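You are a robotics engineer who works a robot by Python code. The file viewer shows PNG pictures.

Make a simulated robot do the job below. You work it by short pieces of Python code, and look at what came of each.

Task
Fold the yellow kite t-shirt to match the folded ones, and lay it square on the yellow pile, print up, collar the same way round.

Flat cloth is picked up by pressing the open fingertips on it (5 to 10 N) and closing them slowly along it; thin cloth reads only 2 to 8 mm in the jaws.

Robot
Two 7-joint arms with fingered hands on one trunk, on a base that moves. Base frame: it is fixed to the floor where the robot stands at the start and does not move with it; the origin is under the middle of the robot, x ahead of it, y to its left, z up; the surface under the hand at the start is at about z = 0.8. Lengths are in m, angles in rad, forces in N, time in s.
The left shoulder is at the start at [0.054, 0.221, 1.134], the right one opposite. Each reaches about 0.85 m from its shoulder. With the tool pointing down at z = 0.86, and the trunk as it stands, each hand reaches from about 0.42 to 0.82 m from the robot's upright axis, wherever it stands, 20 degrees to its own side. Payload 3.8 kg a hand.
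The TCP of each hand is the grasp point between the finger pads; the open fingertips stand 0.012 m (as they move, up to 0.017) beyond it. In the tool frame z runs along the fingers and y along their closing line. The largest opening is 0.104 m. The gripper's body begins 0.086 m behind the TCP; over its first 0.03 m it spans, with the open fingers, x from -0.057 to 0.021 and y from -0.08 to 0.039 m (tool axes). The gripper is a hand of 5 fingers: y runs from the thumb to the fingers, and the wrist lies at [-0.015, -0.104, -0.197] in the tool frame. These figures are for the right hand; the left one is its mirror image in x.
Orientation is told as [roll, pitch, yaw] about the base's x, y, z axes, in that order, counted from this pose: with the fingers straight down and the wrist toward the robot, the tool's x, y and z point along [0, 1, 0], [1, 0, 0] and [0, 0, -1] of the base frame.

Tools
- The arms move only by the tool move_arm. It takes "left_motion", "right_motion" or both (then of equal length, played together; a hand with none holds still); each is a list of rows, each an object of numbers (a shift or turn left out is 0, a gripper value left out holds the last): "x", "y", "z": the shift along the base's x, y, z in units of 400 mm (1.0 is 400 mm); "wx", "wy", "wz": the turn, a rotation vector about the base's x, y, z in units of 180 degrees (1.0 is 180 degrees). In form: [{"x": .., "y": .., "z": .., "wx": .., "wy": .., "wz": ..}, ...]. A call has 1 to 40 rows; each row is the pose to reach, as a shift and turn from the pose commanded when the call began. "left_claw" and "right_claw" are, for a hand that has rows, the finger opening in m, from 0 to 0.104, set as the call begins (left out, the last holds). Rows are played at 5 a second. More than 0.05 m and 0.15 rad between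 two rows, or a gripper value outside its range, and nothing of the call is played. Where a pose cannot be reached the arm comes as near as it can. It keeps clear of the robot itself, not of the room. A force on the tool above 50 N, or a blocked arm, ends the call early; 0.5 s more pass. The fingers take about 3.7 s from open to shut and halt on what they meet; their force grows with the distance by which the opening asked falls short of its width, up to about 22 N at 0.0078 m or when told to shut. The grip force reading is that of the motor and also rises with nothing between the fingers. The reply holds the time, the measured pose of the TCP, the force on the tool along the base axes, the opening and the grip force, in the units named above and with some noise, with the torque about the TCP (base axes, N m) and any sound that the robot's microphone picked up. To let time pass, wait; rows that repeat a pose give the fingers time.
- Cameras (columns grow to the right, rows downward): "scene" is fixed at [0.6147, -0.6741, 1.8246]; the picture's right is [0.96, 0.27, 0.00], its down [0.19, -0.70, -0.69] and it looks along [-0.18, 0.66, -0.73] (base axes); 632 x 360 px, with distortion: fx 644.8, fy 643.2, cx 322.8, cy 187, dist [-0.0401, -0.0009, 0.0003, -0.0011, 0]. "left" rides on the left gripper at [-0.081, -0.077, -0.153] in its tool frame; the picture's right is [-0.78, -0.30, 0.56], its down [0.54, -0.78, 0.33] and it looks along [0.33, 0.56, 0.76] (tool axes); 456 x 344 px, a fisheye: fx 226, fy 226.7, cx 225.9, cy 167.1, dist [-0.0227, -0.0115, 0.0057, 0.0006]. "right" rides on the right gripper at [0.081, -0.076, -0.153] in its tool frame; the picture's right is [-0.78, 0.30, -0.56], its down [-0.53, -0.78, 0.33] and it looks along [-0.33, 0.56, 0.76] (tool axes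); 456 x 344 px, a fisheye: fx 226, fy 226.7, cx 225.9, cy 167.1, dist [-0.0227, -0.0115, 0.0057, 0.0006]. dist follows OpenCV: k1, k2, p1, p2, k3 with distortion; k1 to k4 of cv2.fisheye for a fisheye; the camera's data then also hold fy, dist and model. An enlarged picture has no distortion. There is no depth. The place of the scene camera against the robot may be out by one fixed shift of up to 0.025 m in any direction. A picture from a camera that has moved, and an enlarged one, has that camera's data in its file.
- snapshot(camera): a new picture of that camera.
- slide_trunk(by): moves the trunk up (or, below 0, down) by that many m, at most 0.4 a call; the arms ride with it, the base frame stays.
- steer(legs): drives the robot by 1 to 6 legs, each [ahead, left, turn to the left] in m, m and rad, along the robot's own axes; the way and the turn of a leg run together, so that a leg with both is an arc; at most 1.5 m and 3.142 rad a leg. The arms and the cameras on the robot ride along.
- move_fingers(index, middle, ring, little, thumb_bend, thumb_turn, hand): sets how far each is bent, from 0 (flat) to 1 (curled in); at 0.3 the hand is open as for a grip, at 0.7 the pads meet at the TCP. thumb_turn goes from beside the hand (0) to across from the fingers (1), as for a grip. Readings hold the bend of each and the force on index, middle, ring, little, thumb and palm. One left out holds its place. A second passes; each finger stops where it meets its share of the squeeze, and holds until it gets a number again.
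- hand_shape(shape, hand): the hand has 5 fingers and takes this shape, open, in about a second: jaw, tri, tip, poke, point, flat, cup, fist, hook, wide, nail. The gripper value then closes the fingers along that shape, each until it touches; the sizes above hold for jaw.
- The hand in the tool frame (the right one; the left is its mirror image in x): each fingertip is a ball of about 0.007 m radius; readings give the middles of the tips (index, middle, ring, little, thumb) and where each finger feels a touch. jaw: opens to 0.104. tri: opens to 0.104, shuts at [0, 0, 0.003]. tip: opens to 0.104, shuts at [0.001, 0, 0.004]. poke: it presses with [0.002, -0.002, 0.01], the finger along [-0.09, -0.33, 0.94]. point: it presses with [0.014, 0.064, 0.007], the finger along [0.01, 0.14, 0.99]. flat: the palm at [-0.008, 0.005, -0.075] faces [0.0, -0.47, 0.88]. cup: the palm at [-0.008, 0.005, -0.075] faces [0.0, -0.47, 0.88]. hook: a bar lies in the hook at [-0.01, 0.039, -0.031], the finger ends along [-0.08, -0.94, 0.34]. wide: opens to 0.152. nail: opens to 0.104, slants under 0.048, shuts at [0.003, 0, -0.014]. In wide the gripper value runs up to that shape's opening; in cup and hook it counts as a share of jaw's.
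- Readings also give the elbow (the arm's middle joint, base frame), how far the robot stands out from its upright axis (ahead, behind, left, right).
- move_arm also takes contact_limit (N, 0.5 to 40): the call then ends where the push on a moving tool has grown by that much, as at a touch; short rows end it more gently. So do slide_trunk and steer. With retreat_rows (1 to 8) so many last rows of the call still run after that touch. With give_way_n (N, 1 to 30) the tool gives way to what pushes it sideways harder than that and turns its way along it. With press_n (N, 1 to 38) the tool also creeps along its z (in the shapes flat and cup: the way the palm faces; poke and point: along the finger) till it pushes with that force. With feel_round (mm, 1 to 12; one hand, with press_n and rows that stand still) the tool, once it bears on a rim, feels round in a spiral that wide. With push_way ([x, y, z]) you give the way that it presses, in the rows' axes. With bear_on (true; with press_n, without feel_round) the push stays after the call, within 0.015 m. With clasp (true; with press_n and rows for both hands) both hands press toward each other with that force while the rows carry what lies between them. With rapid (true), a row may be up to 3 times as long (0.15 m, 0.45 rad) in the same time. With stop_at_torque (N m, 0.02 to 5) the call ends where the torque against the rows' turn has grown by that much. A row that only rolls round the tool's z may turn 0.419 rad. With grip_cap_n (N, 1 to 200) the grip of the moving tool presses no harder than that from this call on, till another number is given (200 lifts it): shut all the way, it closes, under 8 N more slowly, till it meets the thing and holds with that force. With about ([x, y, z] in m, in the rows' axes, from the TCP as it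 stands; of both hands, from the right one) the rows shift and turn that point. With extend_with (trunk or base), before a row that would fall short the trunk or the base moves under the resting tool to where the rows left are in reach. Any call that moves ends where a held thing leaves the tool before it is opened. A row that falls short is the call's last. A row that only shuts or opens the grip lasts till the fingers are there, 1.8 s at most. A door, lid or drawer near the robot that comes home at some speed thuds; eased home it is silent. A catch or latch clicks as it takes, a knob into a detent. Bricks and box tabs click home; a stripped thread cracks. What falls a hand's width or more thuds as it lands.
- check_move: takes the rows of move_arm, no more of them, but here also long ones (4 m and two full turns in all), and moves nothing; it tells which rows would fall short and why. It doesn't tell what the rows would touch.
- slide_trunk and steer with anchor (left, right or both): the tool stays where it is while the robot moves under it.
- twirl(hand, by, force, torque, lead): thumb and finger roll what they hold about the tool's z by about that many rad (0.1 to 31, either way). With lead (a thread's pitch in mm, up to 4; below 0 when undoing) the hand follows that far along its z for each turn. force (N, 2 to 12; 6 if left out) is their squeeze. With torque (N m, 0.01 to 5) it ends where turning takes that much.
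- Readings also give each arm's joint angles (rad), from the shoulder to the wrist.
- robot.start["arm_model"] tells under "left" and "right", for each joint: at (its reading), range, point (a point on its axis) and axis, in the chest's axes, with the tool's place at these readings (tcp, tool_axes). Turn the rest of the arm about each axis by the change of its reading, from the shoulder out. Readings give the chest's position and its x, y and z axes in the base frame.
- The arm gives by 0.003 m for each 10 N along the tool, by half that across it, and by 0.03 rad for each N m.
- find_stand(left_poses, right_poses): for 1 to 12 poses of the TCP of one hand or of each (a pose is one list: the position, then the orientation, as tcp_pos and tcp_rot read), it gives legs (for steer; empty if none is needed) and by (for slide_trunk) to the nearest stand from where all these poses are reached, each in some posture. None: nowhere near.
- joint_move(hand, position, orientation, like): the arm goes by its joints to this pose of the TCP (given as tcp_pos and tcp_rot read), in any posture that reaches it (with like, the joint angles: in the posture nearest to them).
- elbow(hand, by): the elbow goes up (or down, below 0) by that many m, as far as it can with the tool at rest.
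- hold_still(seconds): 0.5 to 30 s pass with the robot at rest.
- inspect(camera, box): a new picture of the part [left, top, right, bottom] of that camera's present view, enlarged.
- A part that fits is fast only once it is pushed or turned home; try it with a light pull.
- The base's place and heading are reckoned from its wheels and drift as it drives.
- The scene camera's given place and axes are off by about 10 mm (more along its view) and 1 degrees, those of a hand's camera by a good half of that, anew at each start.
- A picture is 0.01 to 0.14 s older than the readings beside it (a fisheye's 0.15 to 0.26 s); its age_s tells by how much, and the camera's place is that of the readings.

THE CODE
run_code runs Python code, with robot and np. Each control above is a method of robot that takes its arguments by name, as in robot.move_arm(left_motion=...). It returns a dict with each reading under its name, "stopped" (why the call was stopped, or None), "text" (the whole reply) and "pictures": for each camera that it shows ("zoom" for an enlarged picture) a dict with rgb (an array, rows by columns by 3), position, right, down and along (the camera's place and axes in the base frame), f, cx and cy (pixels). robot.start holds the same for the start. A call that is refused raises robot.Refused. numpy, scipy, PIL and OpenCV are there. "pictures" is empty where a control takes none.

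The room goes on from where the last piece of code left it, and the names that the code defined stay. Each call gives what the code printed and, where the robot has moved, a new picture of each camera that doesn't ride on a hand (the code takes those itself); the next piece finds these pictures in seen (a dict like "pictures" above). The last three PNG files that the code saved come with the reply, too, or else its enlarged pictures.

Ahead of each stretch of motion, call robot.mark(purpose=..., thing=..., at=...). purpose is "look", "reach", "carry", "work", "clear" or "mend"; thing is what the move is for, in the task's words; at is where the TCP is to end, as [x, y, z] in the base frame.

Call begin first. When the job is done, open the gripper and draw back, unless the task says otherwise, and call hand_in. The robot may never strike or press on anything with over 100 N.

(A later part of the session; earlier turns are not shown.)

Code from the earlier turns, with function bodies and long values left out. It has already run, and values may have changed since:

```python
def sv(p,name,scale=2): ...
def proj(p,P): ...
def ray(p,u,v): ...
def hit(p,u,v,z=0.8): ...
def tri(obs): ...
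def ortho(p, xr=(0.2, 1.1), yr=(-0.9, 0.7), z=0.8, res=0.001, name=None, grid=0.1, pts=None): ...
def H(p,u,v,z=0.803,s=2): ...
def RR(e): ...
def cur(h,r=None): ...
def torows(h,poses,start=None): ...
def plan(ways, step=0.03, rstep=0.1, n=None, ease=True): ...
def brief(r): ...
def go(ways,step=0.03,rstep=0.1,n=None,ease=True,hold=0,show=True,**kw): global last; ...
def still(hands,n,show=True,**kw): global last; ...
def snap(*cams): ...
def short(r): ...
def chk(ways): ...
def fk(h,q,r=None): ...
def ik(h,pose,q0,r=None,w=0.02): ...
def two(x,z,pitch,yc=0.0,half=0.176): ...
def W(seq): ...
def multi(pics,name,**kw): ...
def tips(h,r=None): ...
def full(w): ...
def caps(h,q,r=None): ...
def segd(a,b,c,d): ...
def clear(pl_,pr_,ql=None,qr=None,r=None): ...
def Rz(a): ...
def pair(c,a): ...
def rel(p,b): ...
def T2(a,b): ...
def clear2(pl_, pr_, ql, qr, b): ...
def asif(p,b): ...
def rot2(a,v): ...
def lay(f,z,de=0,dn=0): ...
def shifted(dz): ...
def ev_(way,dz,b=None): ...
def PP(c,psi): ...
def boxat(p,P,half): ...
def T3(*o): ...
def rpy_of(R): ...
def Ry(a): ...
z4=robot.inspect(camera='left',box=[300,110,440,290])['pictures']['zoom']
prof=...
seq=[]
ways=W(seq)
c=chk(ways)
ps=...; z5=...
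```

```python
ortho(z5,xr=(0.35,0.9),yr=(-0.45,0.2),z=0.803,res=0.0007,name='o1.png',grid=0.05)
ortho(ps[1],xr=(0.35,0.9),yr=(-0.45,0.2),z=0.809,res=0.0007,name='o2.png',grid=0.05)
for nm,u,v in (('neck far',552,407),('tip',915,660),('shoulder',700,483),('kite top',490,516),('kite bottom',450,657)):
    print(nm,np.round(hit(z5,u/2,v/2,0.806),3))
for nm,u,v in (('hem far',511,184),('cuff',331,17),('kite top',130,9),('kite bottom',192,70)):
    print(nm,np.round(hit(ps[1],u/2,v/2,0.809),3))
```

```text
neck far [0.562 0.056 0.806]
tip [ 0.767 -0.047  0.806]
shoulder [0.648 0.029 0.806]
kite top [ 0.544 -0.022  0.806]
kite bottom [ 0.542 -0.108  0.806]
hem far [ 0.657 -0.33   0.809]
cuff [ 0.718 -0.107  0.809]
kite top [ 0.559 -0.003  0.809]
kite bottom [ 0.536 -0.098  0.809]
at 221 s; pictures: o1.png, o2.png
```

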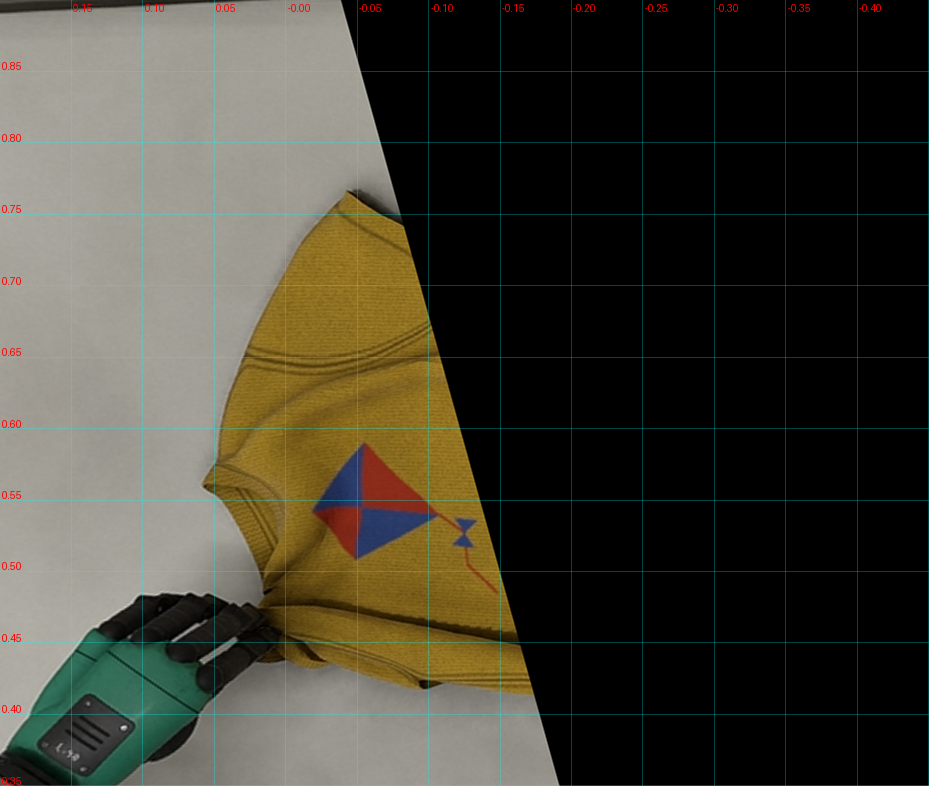

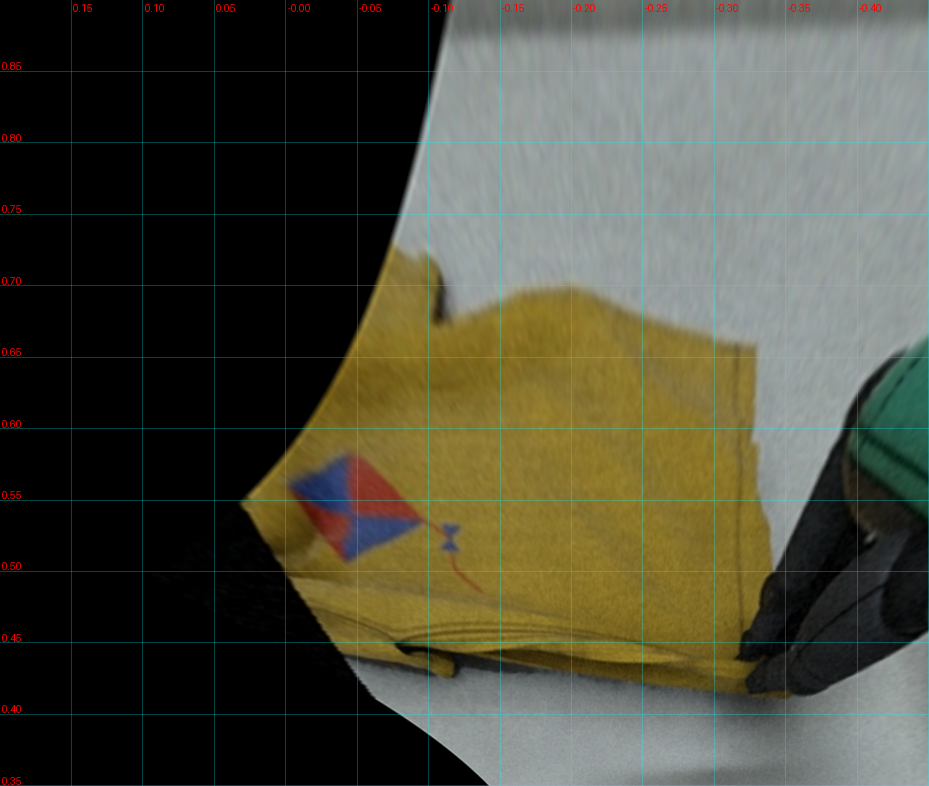

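```python
robot.mark(purpose='reach',thing='yellow kite t-shirt',at=[0.62,0.02,0.90])
L0=cur('left'); R0=cur('right')
go(W([([0.455,0.020,0.838]+list(L0[3:]),[0.416,-0.324,0.840,0,-0.10,0])]),n=5,left_claw=0.055,right_claw=0.055,show=False)
ways=W([([0.46,0.025,0.90,0.15,-0.15,-0.6],[0.425,-0.325,0.90,0,-0.08,0]),
        ([0.55,0.025,0.925,0.05,-0.05,-0.2],[0.52,-0.315,0.925,0,-0.03,0]),
        ([0.62,0.02,0.905,0,0,0],[0.60,-0.30,0.91,0,0,0])])
c=chk(ways); print(c['text'][:100])
go(ways,step=0.03,hold=1)
ps=snap('left','right'); sv(ps[0],'l.png',2); sv(ps[1],'r.png',2)
z5=robot.inspect(camera='scene',box=[240,170,600,360])['pictures']['zoom']; sv(z5,'z5.png',2)
```

```text
every row is in reach
every row is in reach
left fingertips at the last pose, as now bent (base frame): [[0.654, 0.014, 0.
t 225.5 stopped None
left [0.6194, 0.0198, 0.905] [0.002, 0.0, 0.0] F [-0.5, 0.2, 0.2] gap 0.0548 gf 0.1 ff [0.0, 0.1, 0.0, 0.1, 0.1, 0.0]
right [0.5997, -0.301, 0.9092] [-0.007, 0.002, 0.007] F [0.1, 0.2, -0.5] gap 0.0543 gf 0.2 ff [0.1, 0.1, 0.1, 0.0, 0.0, 0.0]
["left joints allow a turn about the tool's z of: [1.92, -1.745]", "right joints allow a turn about the tool's z of: [2.269, -2.094]"]
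at 225 s; pictures: scene, l.png, r.png, z5.png
```

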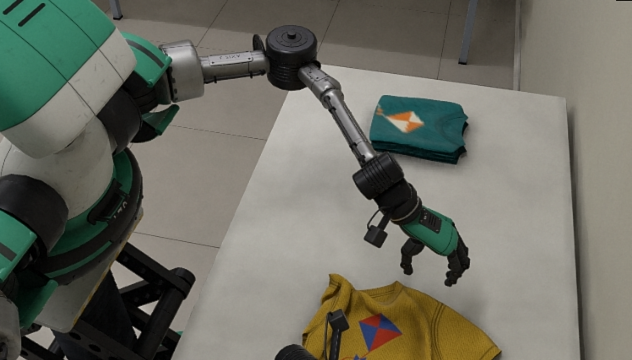

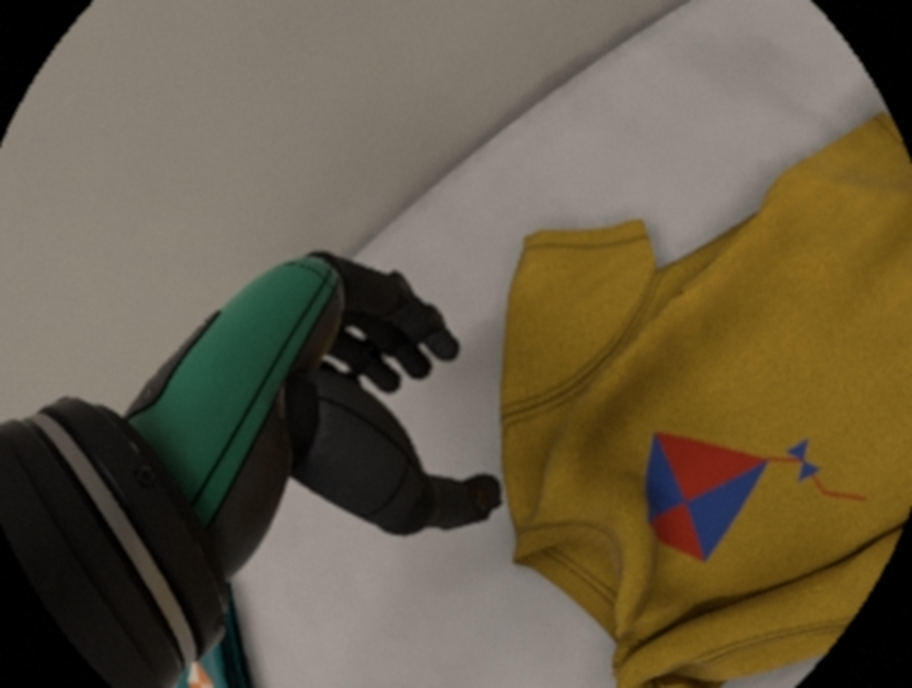

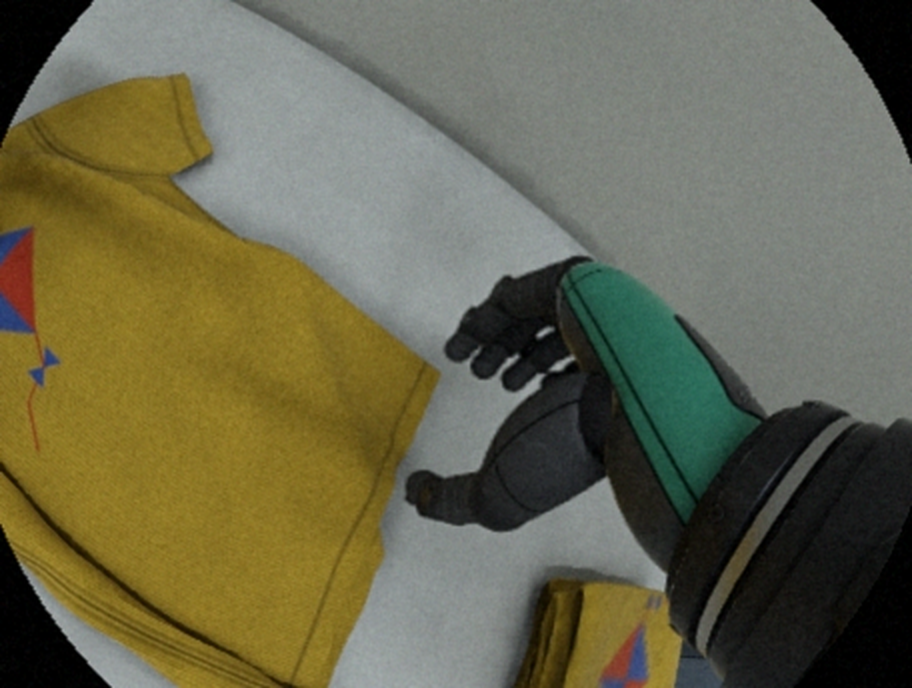

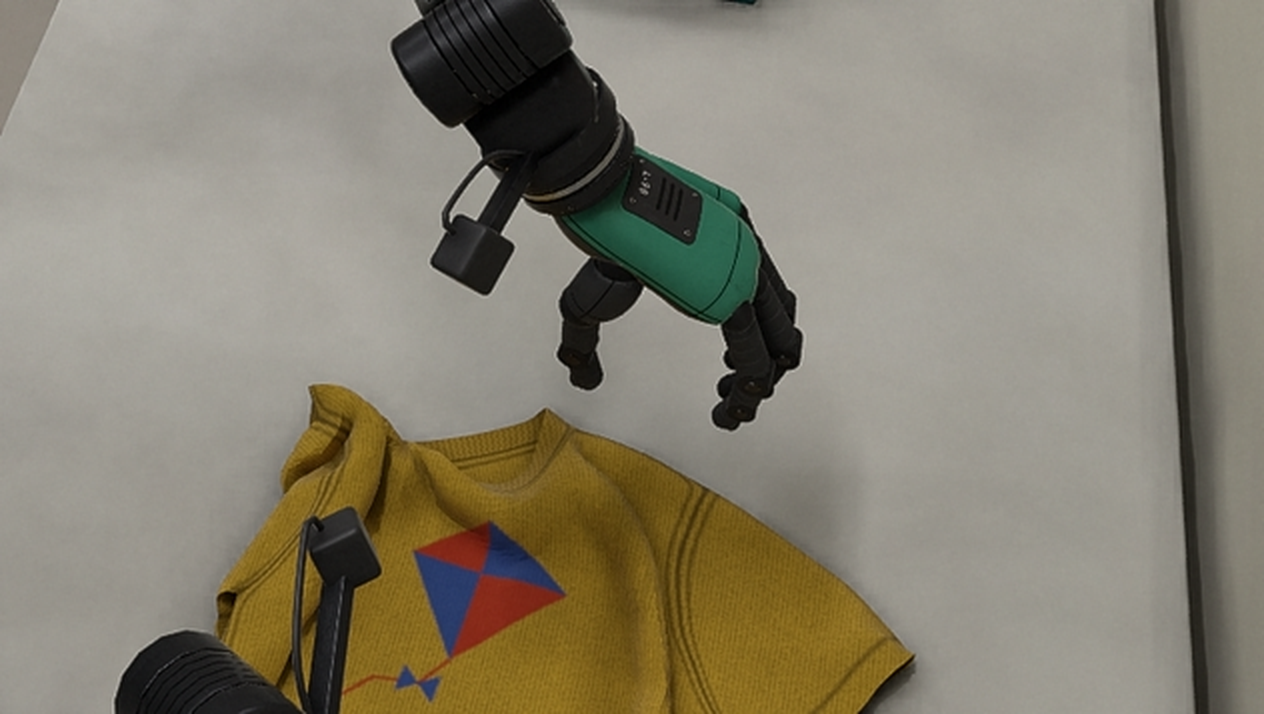

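```python
ortho(ps[0],xr=(0.35,0.85),yr=(-0.42,0.15),z=0.801,res=0.0006,name='o1.png',grid=0.05)
ortho(ps[1],xr=(0.35,0.85),yr=(-0.42,0.15),z=0.810,res=0.0006,name='o2.png',grid=0.05)
ortho(z5,xr=(0.35,0.85),yr=(-0.42,0.15),z=0.803,res=0.0006,name='o3.png',grid=0.05)
print('tip',T3((ps[0],526,236),(ps[1],186,73),(z5,915,660)))
print('cuff',T3((ps[0],642,220),(ps[1],213,153)))
print('pit',T3((ps[0],657,269),(ps[1],171,177)))
print('kite far',T3((ps[0],655,433),(ps[1],33,227),(z5,566,595)))
print('kite bottom',T3((ps[0],767,461),(ps[1],36,333),(z5,451,657)))
print('kite top',T3((ps[0],648,517),(z5,492,520)))
print('hem far',T3((ps[0],881,113),(ps[1],440,373)))
print('neck',T3((ps[0],514,562),(z5,547,408)))
print('shoulder',T3((ps[0],501,412),(z5,700,483),(ps[1],30,118)))
```

```text
tip (array([ 0.7685, -0.0355,  0.8013]), array([0.0023, 0.0069, 0.0073]))
cuff (array([ 0.7185, -0.109 ,  0.8046]), array([0.0016, 0.0016]))
pit (array([ 0.6848, -0.0973,  0.7993]), array([0.0018, 0.0018]))
kite far (array([ 0.5939, -0.0456,  0.7978]), array([0.0023, 0.0045, 0.0066]))
kite bottom (array([ 0.5452, -0.0945,  0.7905]), array([0.0014, 0.0048, 0.006 ]))
kite top (array([ 0.5493, -0.0217,  0.8046]), array([0.0043, 0.0043]))
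hem far (array([ 0.6792, -0.3373,  0.7976]), array([0.0025, 0.0025]))
neck (array([0.5609, 0.0722, 0.7845]), array([0.0032, 0.0032]))
shoulder (array([0.6491, 0.0305, 0.8107]), array([0.004 , 0.0045, 0.001 ]))
at 225 s; pictures: o1.png, o2.png, o3.png
```

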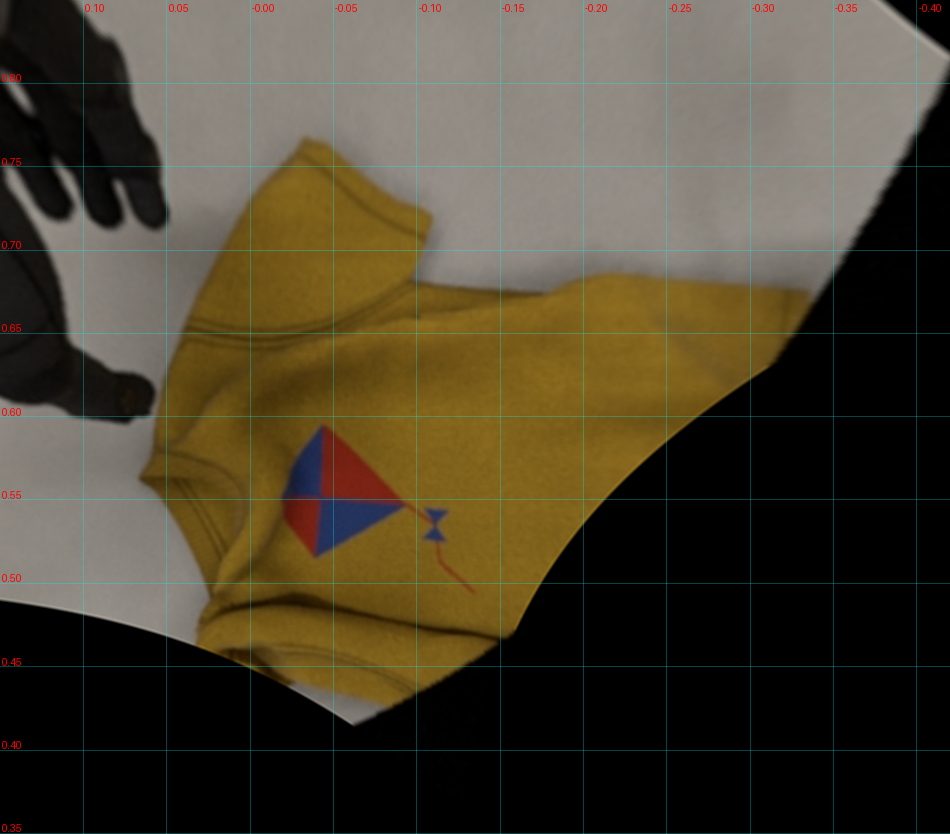

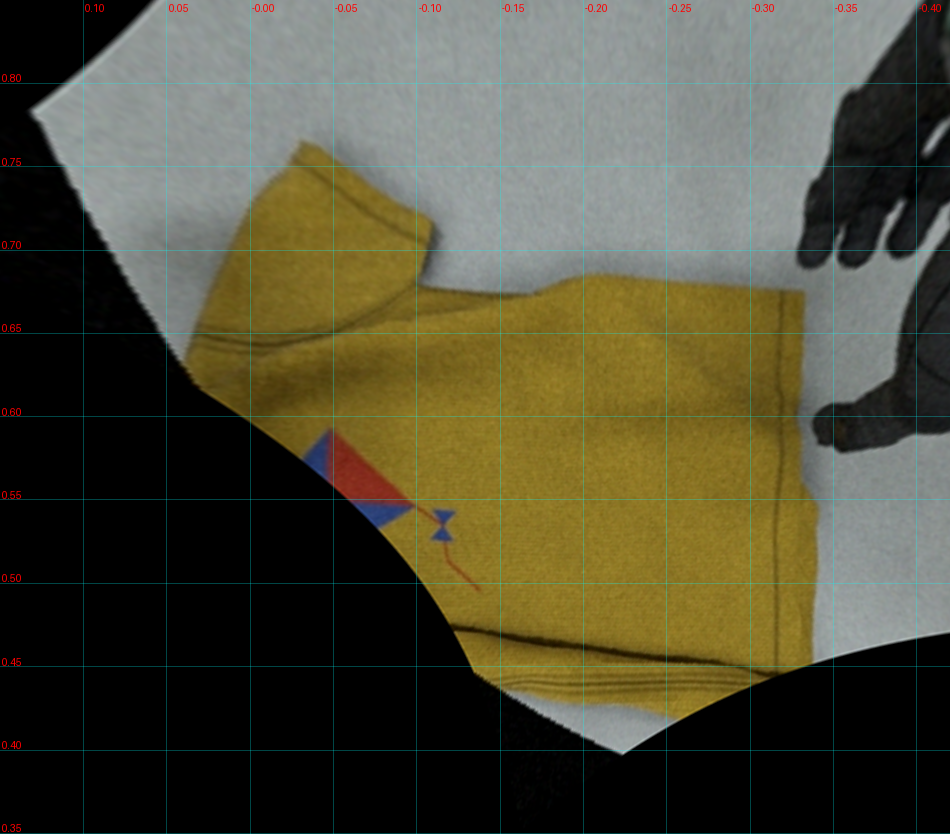

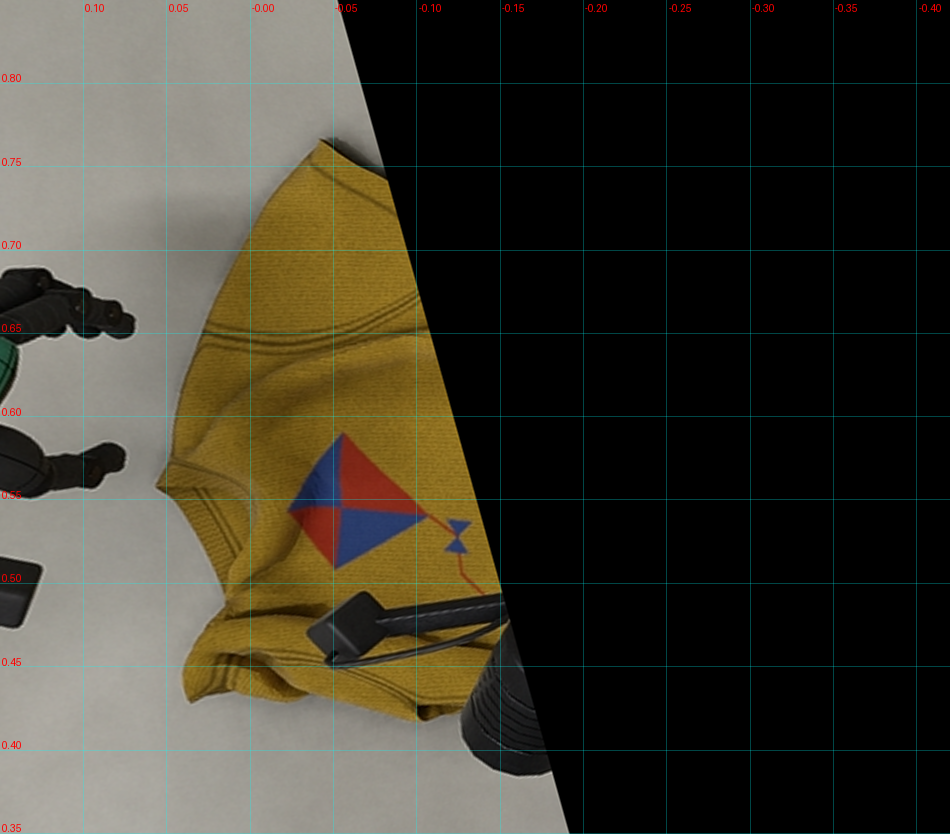

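```python
robot.mark(purpose='reach',thing='yellow kite t-shirt',at=[0.624,0.016,0.808])
go(W([([0.624,0.017,0.813,0,0,0],[0.617,-0.299,0.8215,0,0,0])]),step=0.02)
still(['left','right'],5,press_n=7)
ps=snap('left','right'); sv(ps[0],'l.png',2); sv(ps[1],'r.png',2)
```

```text
t 227.2 stopped None
left [0.6244, 0.0169, 0.8129] [-0.004, -0.002, 0.0] F [-0.5, 0.3, 0.0] gap 0.0548 gf 0.0 ff [0.0, 0.0, 0.1, 0.1, 0.0, 0.0]
right [0.6172, -0.2983, 0.8212] [0.004, 0.003, -0.002] F [0.0, 0.3, -0.4] gap 0.0543 gf 0.0 ff [0.0, 0.1, 0.0, 0.0, 0.0, 0.0]
["left joints allow a turn about the tool's z of: [1.745, -1.571]", "right joints allow a turn about the tool's z of: [1.92, -1.745]"]
t 228.9 stopped None
left [0.6243, 0.0163, 0.807] [-0.005, -0.004, 0.0] F [0.2, 0.8, 7.1] gap 0.055 gf 0.1 ff [0.0, 0.1, 0.0, 0.0, 0.0, 0.1]
right [0.6174, -0.2984, 0.8159] [0.006, -0.003, -0.002] F [-0.5, -0.4, 7.5] gap 0.0544 gf 0.1 ff [0.1, 0.0, 0.0, 0.0, 0.1, 0.0]
["left joints allow a turn about the tool's z of: [1.745, -1.571]", "right joints allow a turn about the tool's z of: [1.92, -1.745]"]
at 229 s; pictures: scene, l.png, r.png
```

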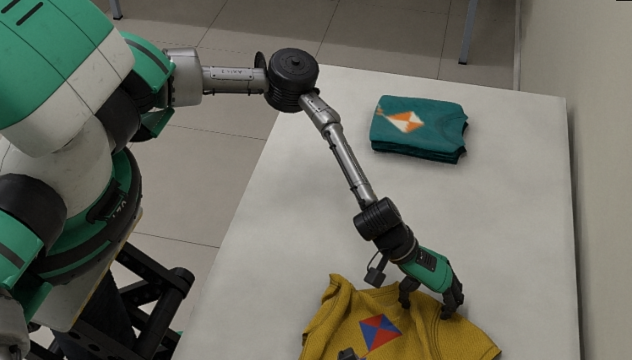

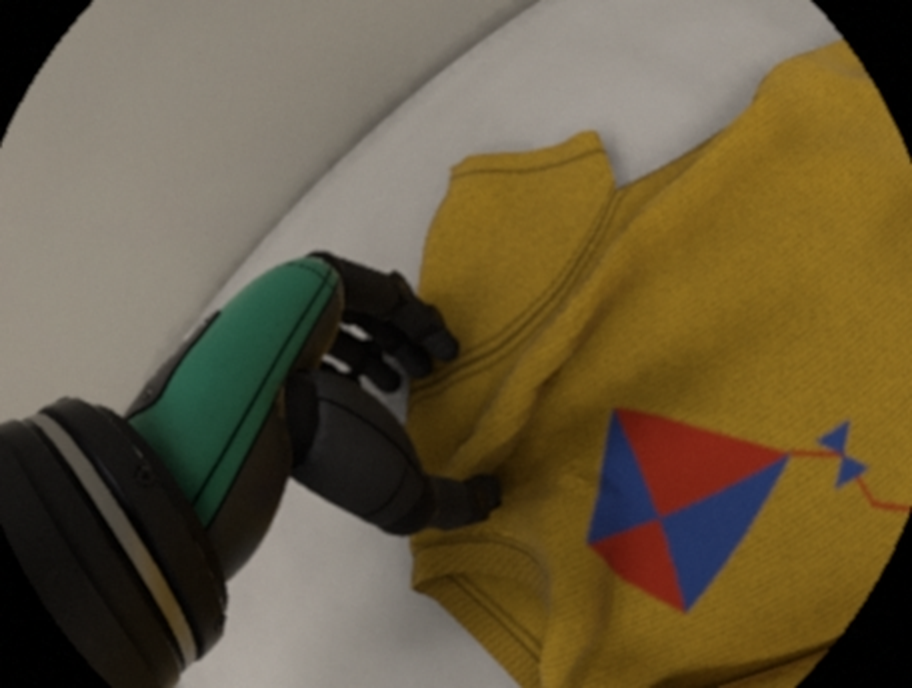

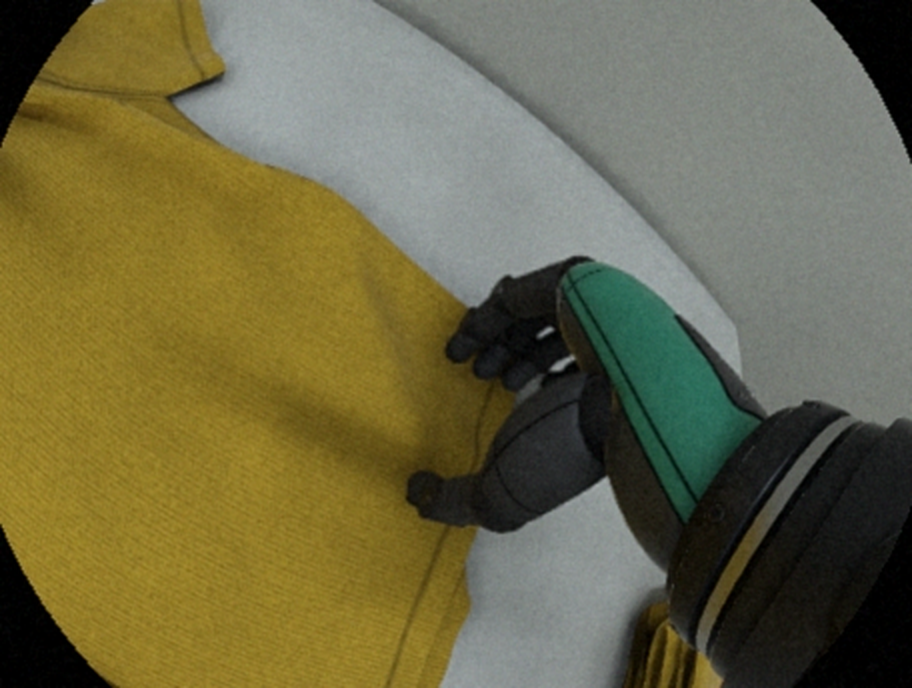

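```python
still(['left','right'],13,press_n=7,left_claw=0,right_claw=0)
ps=snap('left','right'); sv(ps[0],'l.png',2); sv(ps[1],'r.png',2)
z5=robot.inspect(camera='scene',box=[280,220,530,360])['pictures']['zoom']; sv(z5,'z5.png',2)
```

```text
t 234.3 stopped None
left [0.6241, 0.0161, 0.8075] [-0.005, -0.005, -0.002] F [-1.8, 0.9, 7.1] gap 0.0 gf 22.1 ff [0.0, 0.0, 0.0, 0.0, 0.0, 0.1]
right [0.6167, -0.2978, 0.8171] [0.006, -0.002, 0.0] F [-0.6, 0.3, 6.3] gap 0.0 gf 21.6 ff [0.0, 0.0, 0.1, 0.0, 0.1, 0.0]
["left joints allow a turn about the tool's z of: [1.745, -1.571]", "right joints allow a turn about the tool's z of: [1.92, -1.745]"]
at 234 s; pictures: scene, l.png, r.png, z5.png
```

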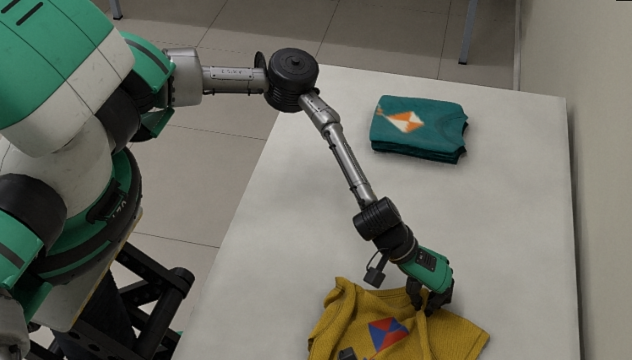

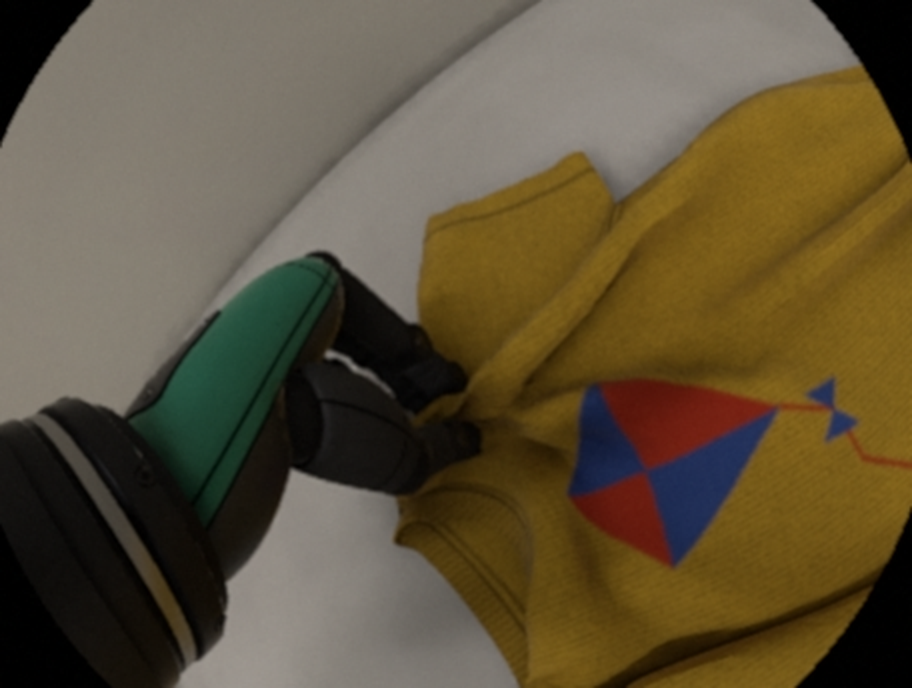

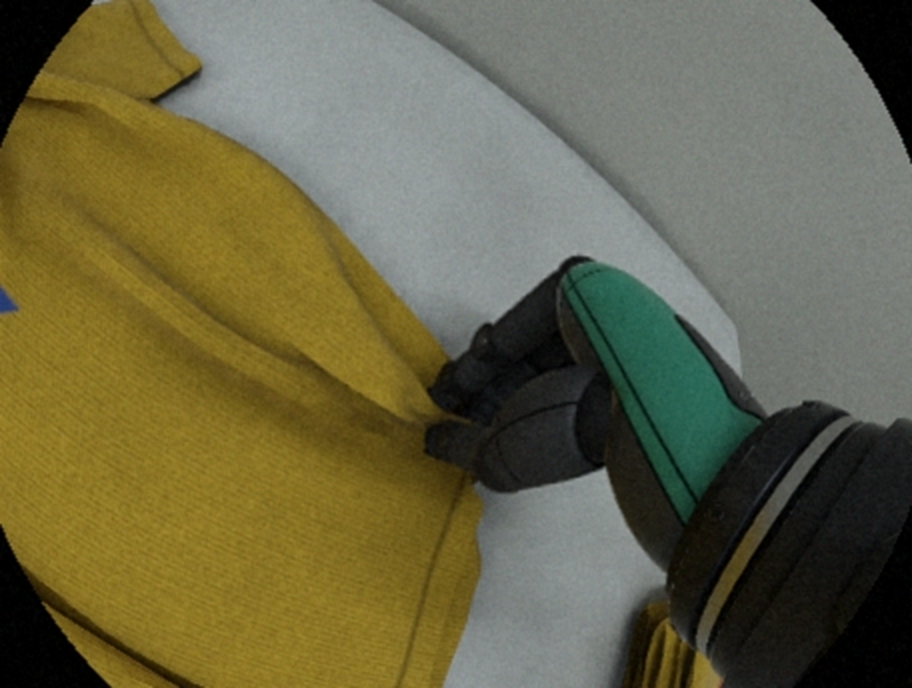

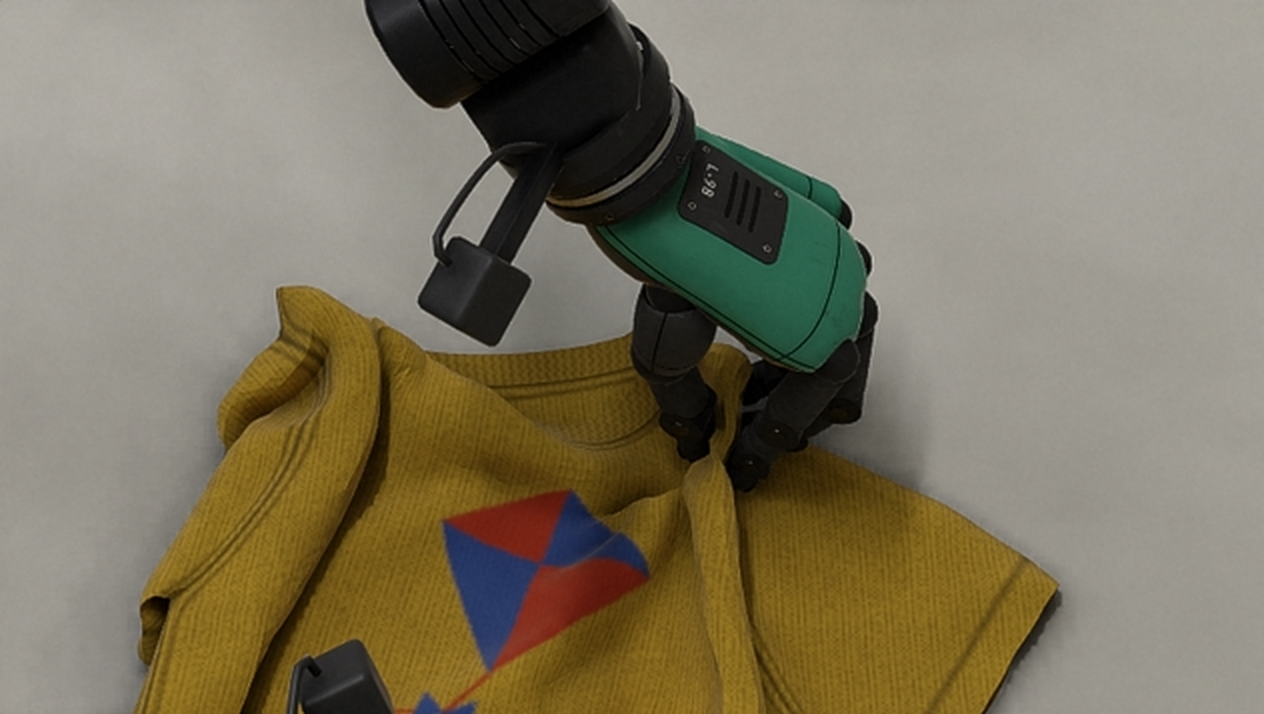

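```python
robot.mark(purpose='work',thing='yellow kite t-shirt',at=[0.78,0.045,1.16])
ways=W([([0.626,0.022,0.86,0,-0.05,0],[0.620,-0.299,0.869,0,-0.05,0]),
        two(0.655,0.97,-0.22,yc=-0.132,half=0.163),
        two(0.72,1.09,-0.40,yc=-0.125,half=0.165),
        two(0.78,1.175,-0.5,yc=-0.12,half=0.166)])
c=chk(ways); print(c['text'][:100])
if 'every row' in c['text']:
    go(ways,step=0.024,hold=2)
    ps=snap('left','right'); sv(ps[0],'l.png',2); sv(ps[1],'r.png',2)
    z5=robot.inspect(camera='scene',box=[440,120,632,360])['pictures']['zoom']; sv(z5,'z5.png',2)
```

```text
every row is in reach
every row is in reach
left fingertips at the last pose, as now bent (base frame): [[0.786, 0.04, 1.1
t 238.6 stopped None
left [0.7799, 0.0472, 1.1656] [0.002, -0.494, 0.009] F [-0.8, 0.1, -0.1] gap 0.0 gf 22.2 ff [0.1, 0.1, 0.1, 0.0, 0.0, 0.0]
right [0.7804, -0.2868, 1.1739] [0.002, -0.499, -0.009] F [-0.3, 1.3, -0.5] gap 0.0 gf 22.2 ff [0.1, 0.0, 0.0, 0.0, 0.0, 0.0]
["left joints allow a turn about the tool's z of: [0.873, -0.873]", "right joints allow a turn about the tool's z of: [1.047, -0.873]"]
at 240 s; pictures: scene, l.png, r.png, z5.png
```

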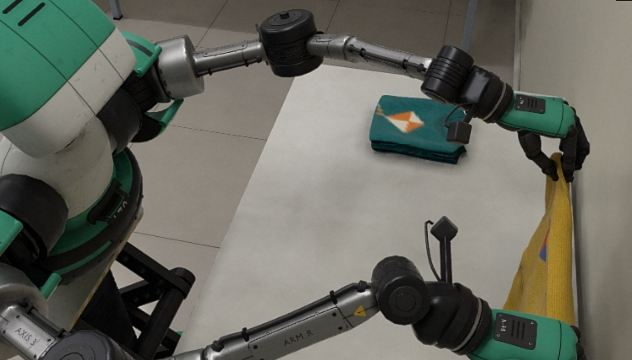

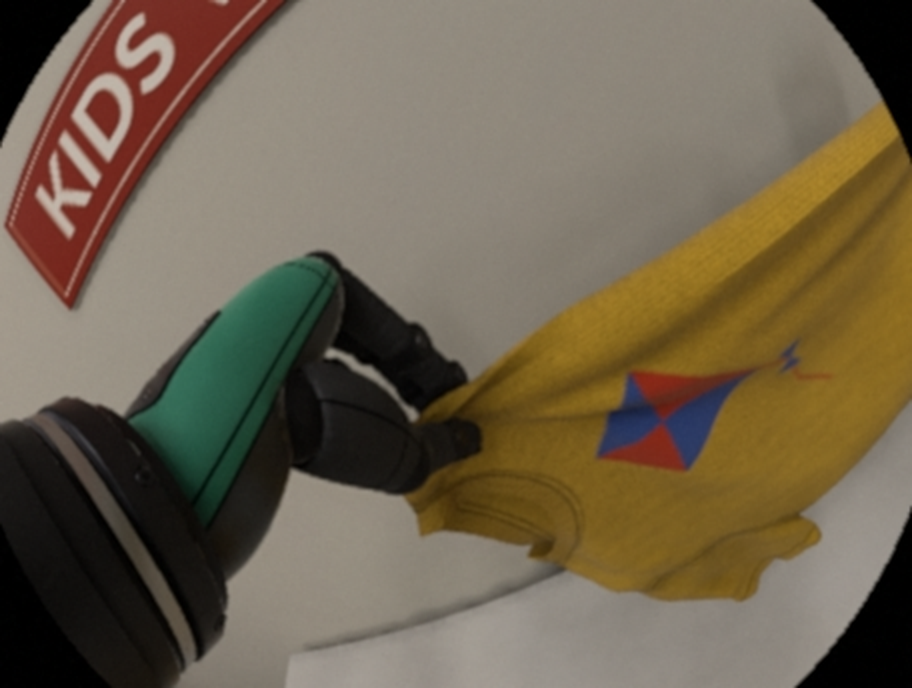

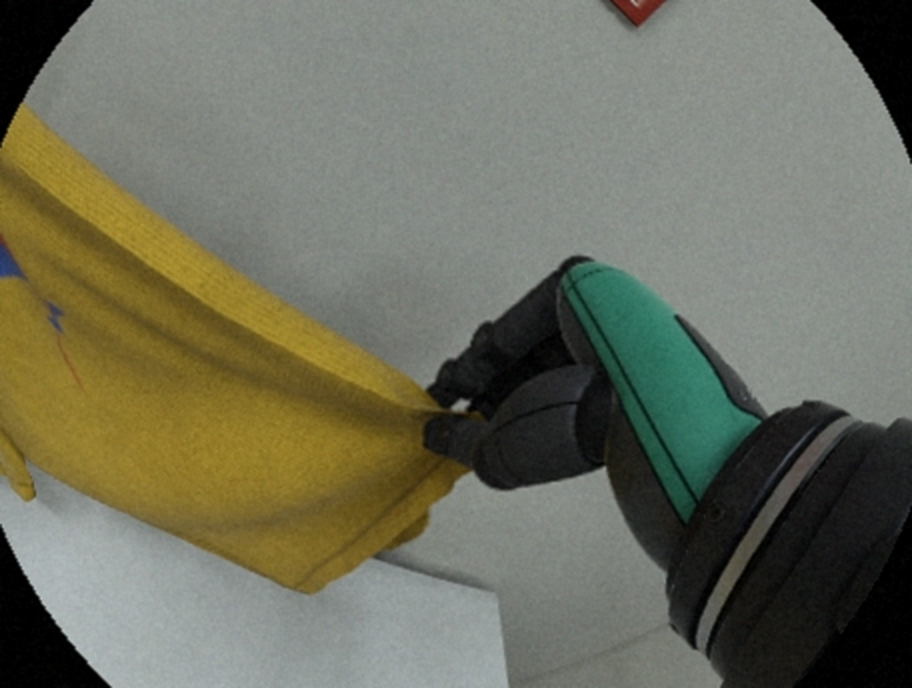

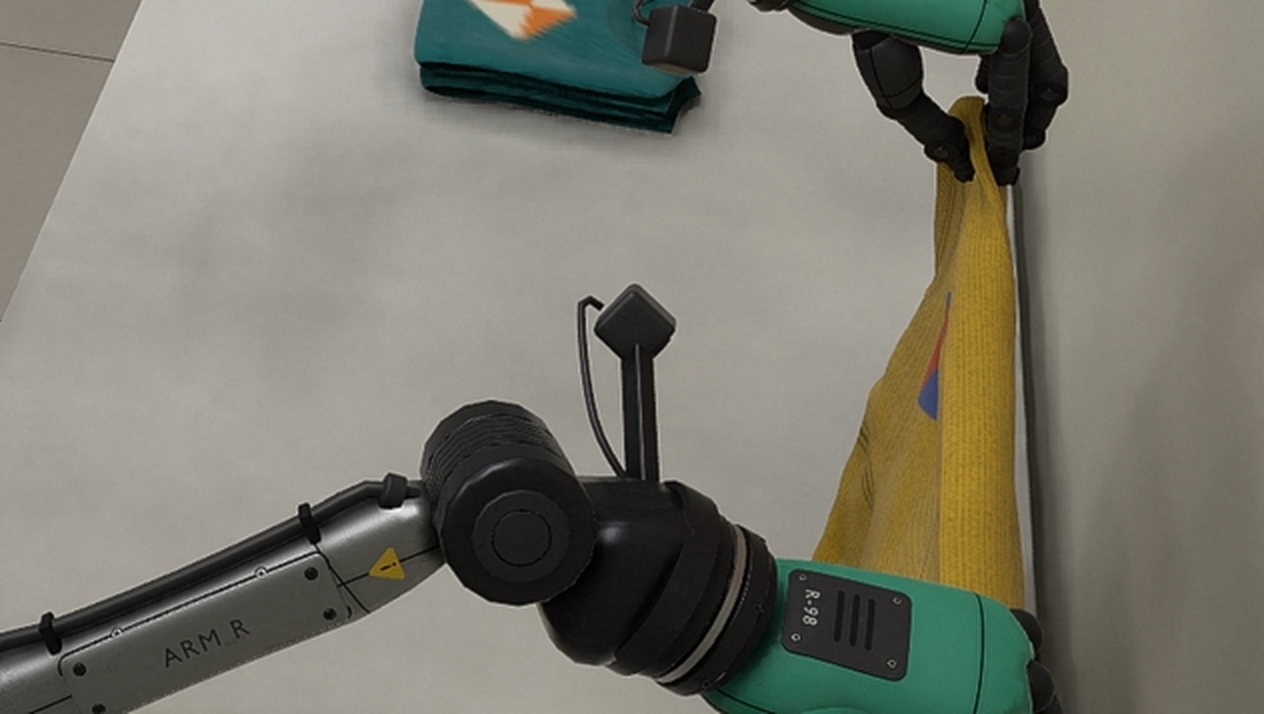

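```python
print('cuff',T3((ps[0],820,535),(ps[1],33,497)))
print('pit',T3((ps[0],800,513),(ps[1],10,447)))
for x in (0.74,0.76,0.78):
    for nm,p,u,v in (('tip',ps[0],750,598),('hem',ps[1],310,592)):
        d=ray(p,u/2,v/2)
        if isinstance(d,tuple): d=d[1]
        o=np.array(p['position']); t=(x-o[0])/d[0]; print(nm,np.round(o+t*d,3))
z4=robot.inspect(camera='left',box=[240,200,430,330])['pictures']['zoom']; sv(z4,'z4.png',2)
z6=robot.inspect(camera='right',box=[0,190,260,330])['pictures']['zoom']; sv(z6,'z6.png',2)
```

```text
cuff (array([ 0.7552, -0.0933,  0.9042]), array([0.0021, 0.0021]))
pit (array([ 0.7555, -0.0778,  0.9681]), array([0.0001, 0.0001]))
tip [ 0.74  -0.024  0.894]
hem [ 0.74  -0.286  1.056]
tip [ 0.76  -0.021  0.82 ]
hem [ 0.76  -0.302  1.013]
tip [ 0.78  -0.019  0.745]
hem [ 0.78  -0.318  0.97 ]
at 240 s; pictures: z4.png, z6.png
```

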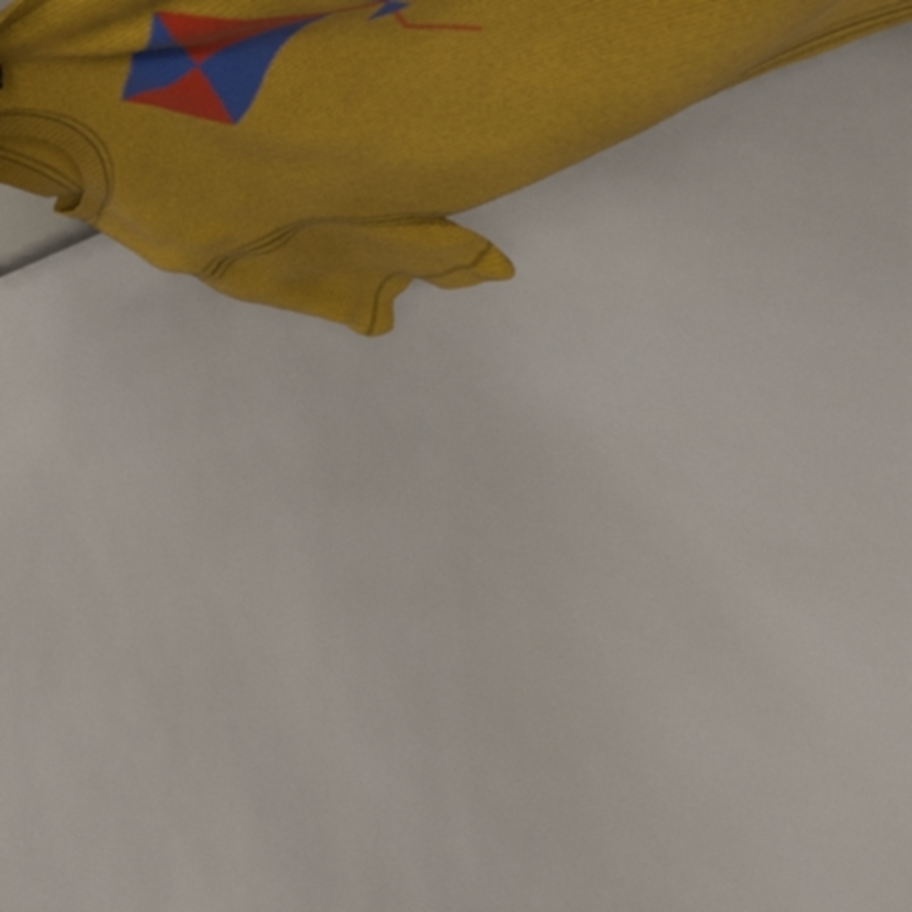

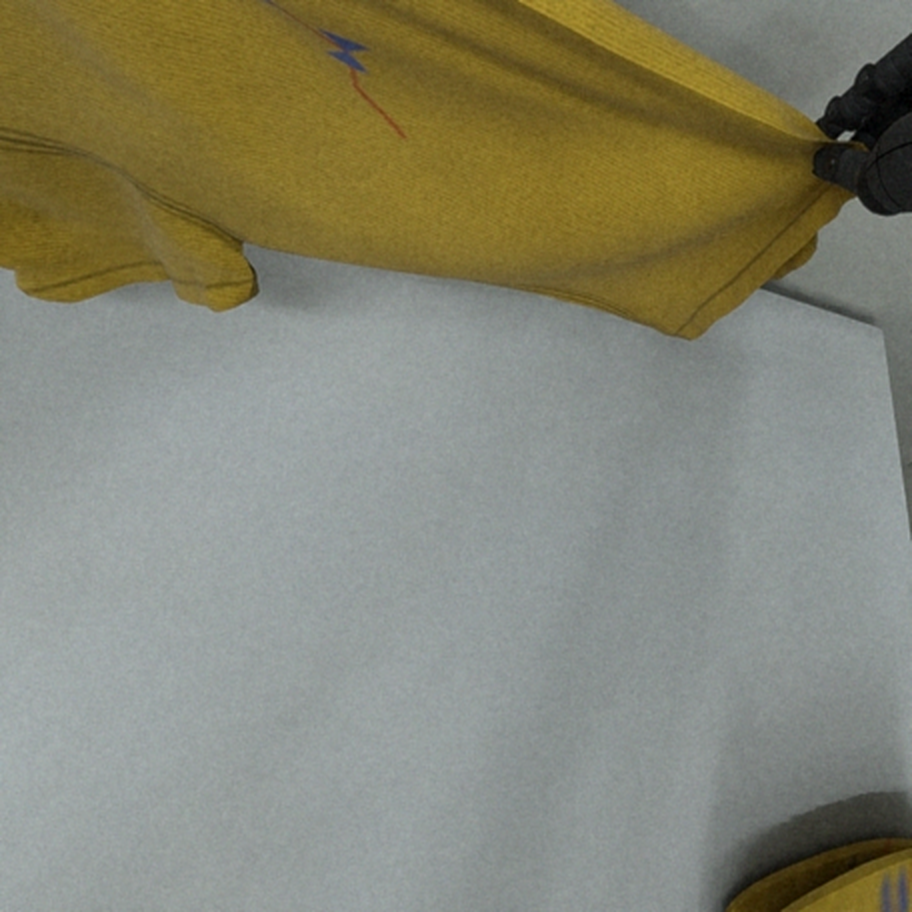

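```python
robot.mark(purpose='work',thing='yellow kite t-shirt',at=[0.45,0.05,0.82])
prof=[(0.818,1.150,-0.55),(0.816,1.112,-0.55),(0.765,1.085,-0.5),(0.67,1.022,-0.5),(0.618,0.985,-0.5),(0.55,0.922,-0.48),(0.482,0.85,-0.44),(0.448,0.821,-0.40)]
ways=W([two(x,z,p,yc=-0.118,half=0.171) for x,z,p in prof])
c=chk(ways); print(c['text'][:300])
if 'every row' in c['text']:
    go(ways,step=0.022,hold=1)
    ps=snap('left','right'); sv(ps[0],'l.png',2); sv(ps[1],'r.png',2)
    z5=robot.inspect(camera='scene',box=[240,170,600,360])['pictures']['zoom']; sv(z5,'z5.png',2)
```

```text
every row is in reach
every row is in reach
left fingertips at the last pose, as now bent (base frame): [[0.454, 0.046, 0.815], [0.454, 0.063, 0.816], [0.448, 0.081, 0.818], [0.445, 0.095, 0.83], [0.44, 0.053, 0.811]]
right fingertips at the last pose, as now bent (base frame): [[0.455, -0.281, 0.823], [0.453, -0.301, 0.
t 246.3 stopped None
left [0.4482, 0.0526, 0.8173] [0.0, -0.403, -0.003] F [-0.5, -0.9, 0.2] gap 0.0 gf 22.0 ff [0.0, 0.1, 0.0, 0.1, 0.0, 0.1]
right [0.4471, -0.2885, 0.8262] [-0.005, -0.4, 0.005] F [0.3, 2.3, 0.9] gap 0.0 gf 22.2 ff [0.0, 0.1, 0.1, 0.0, 0.1, 0.0]
["left joints allow a turn about the tool's z of: [1.222, -1.047]", "right joints allow a turn about the tool's z of: [1.571, -0.873]"]
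at 246 s; pictures: scene, l.png, r.png, z5.png
```

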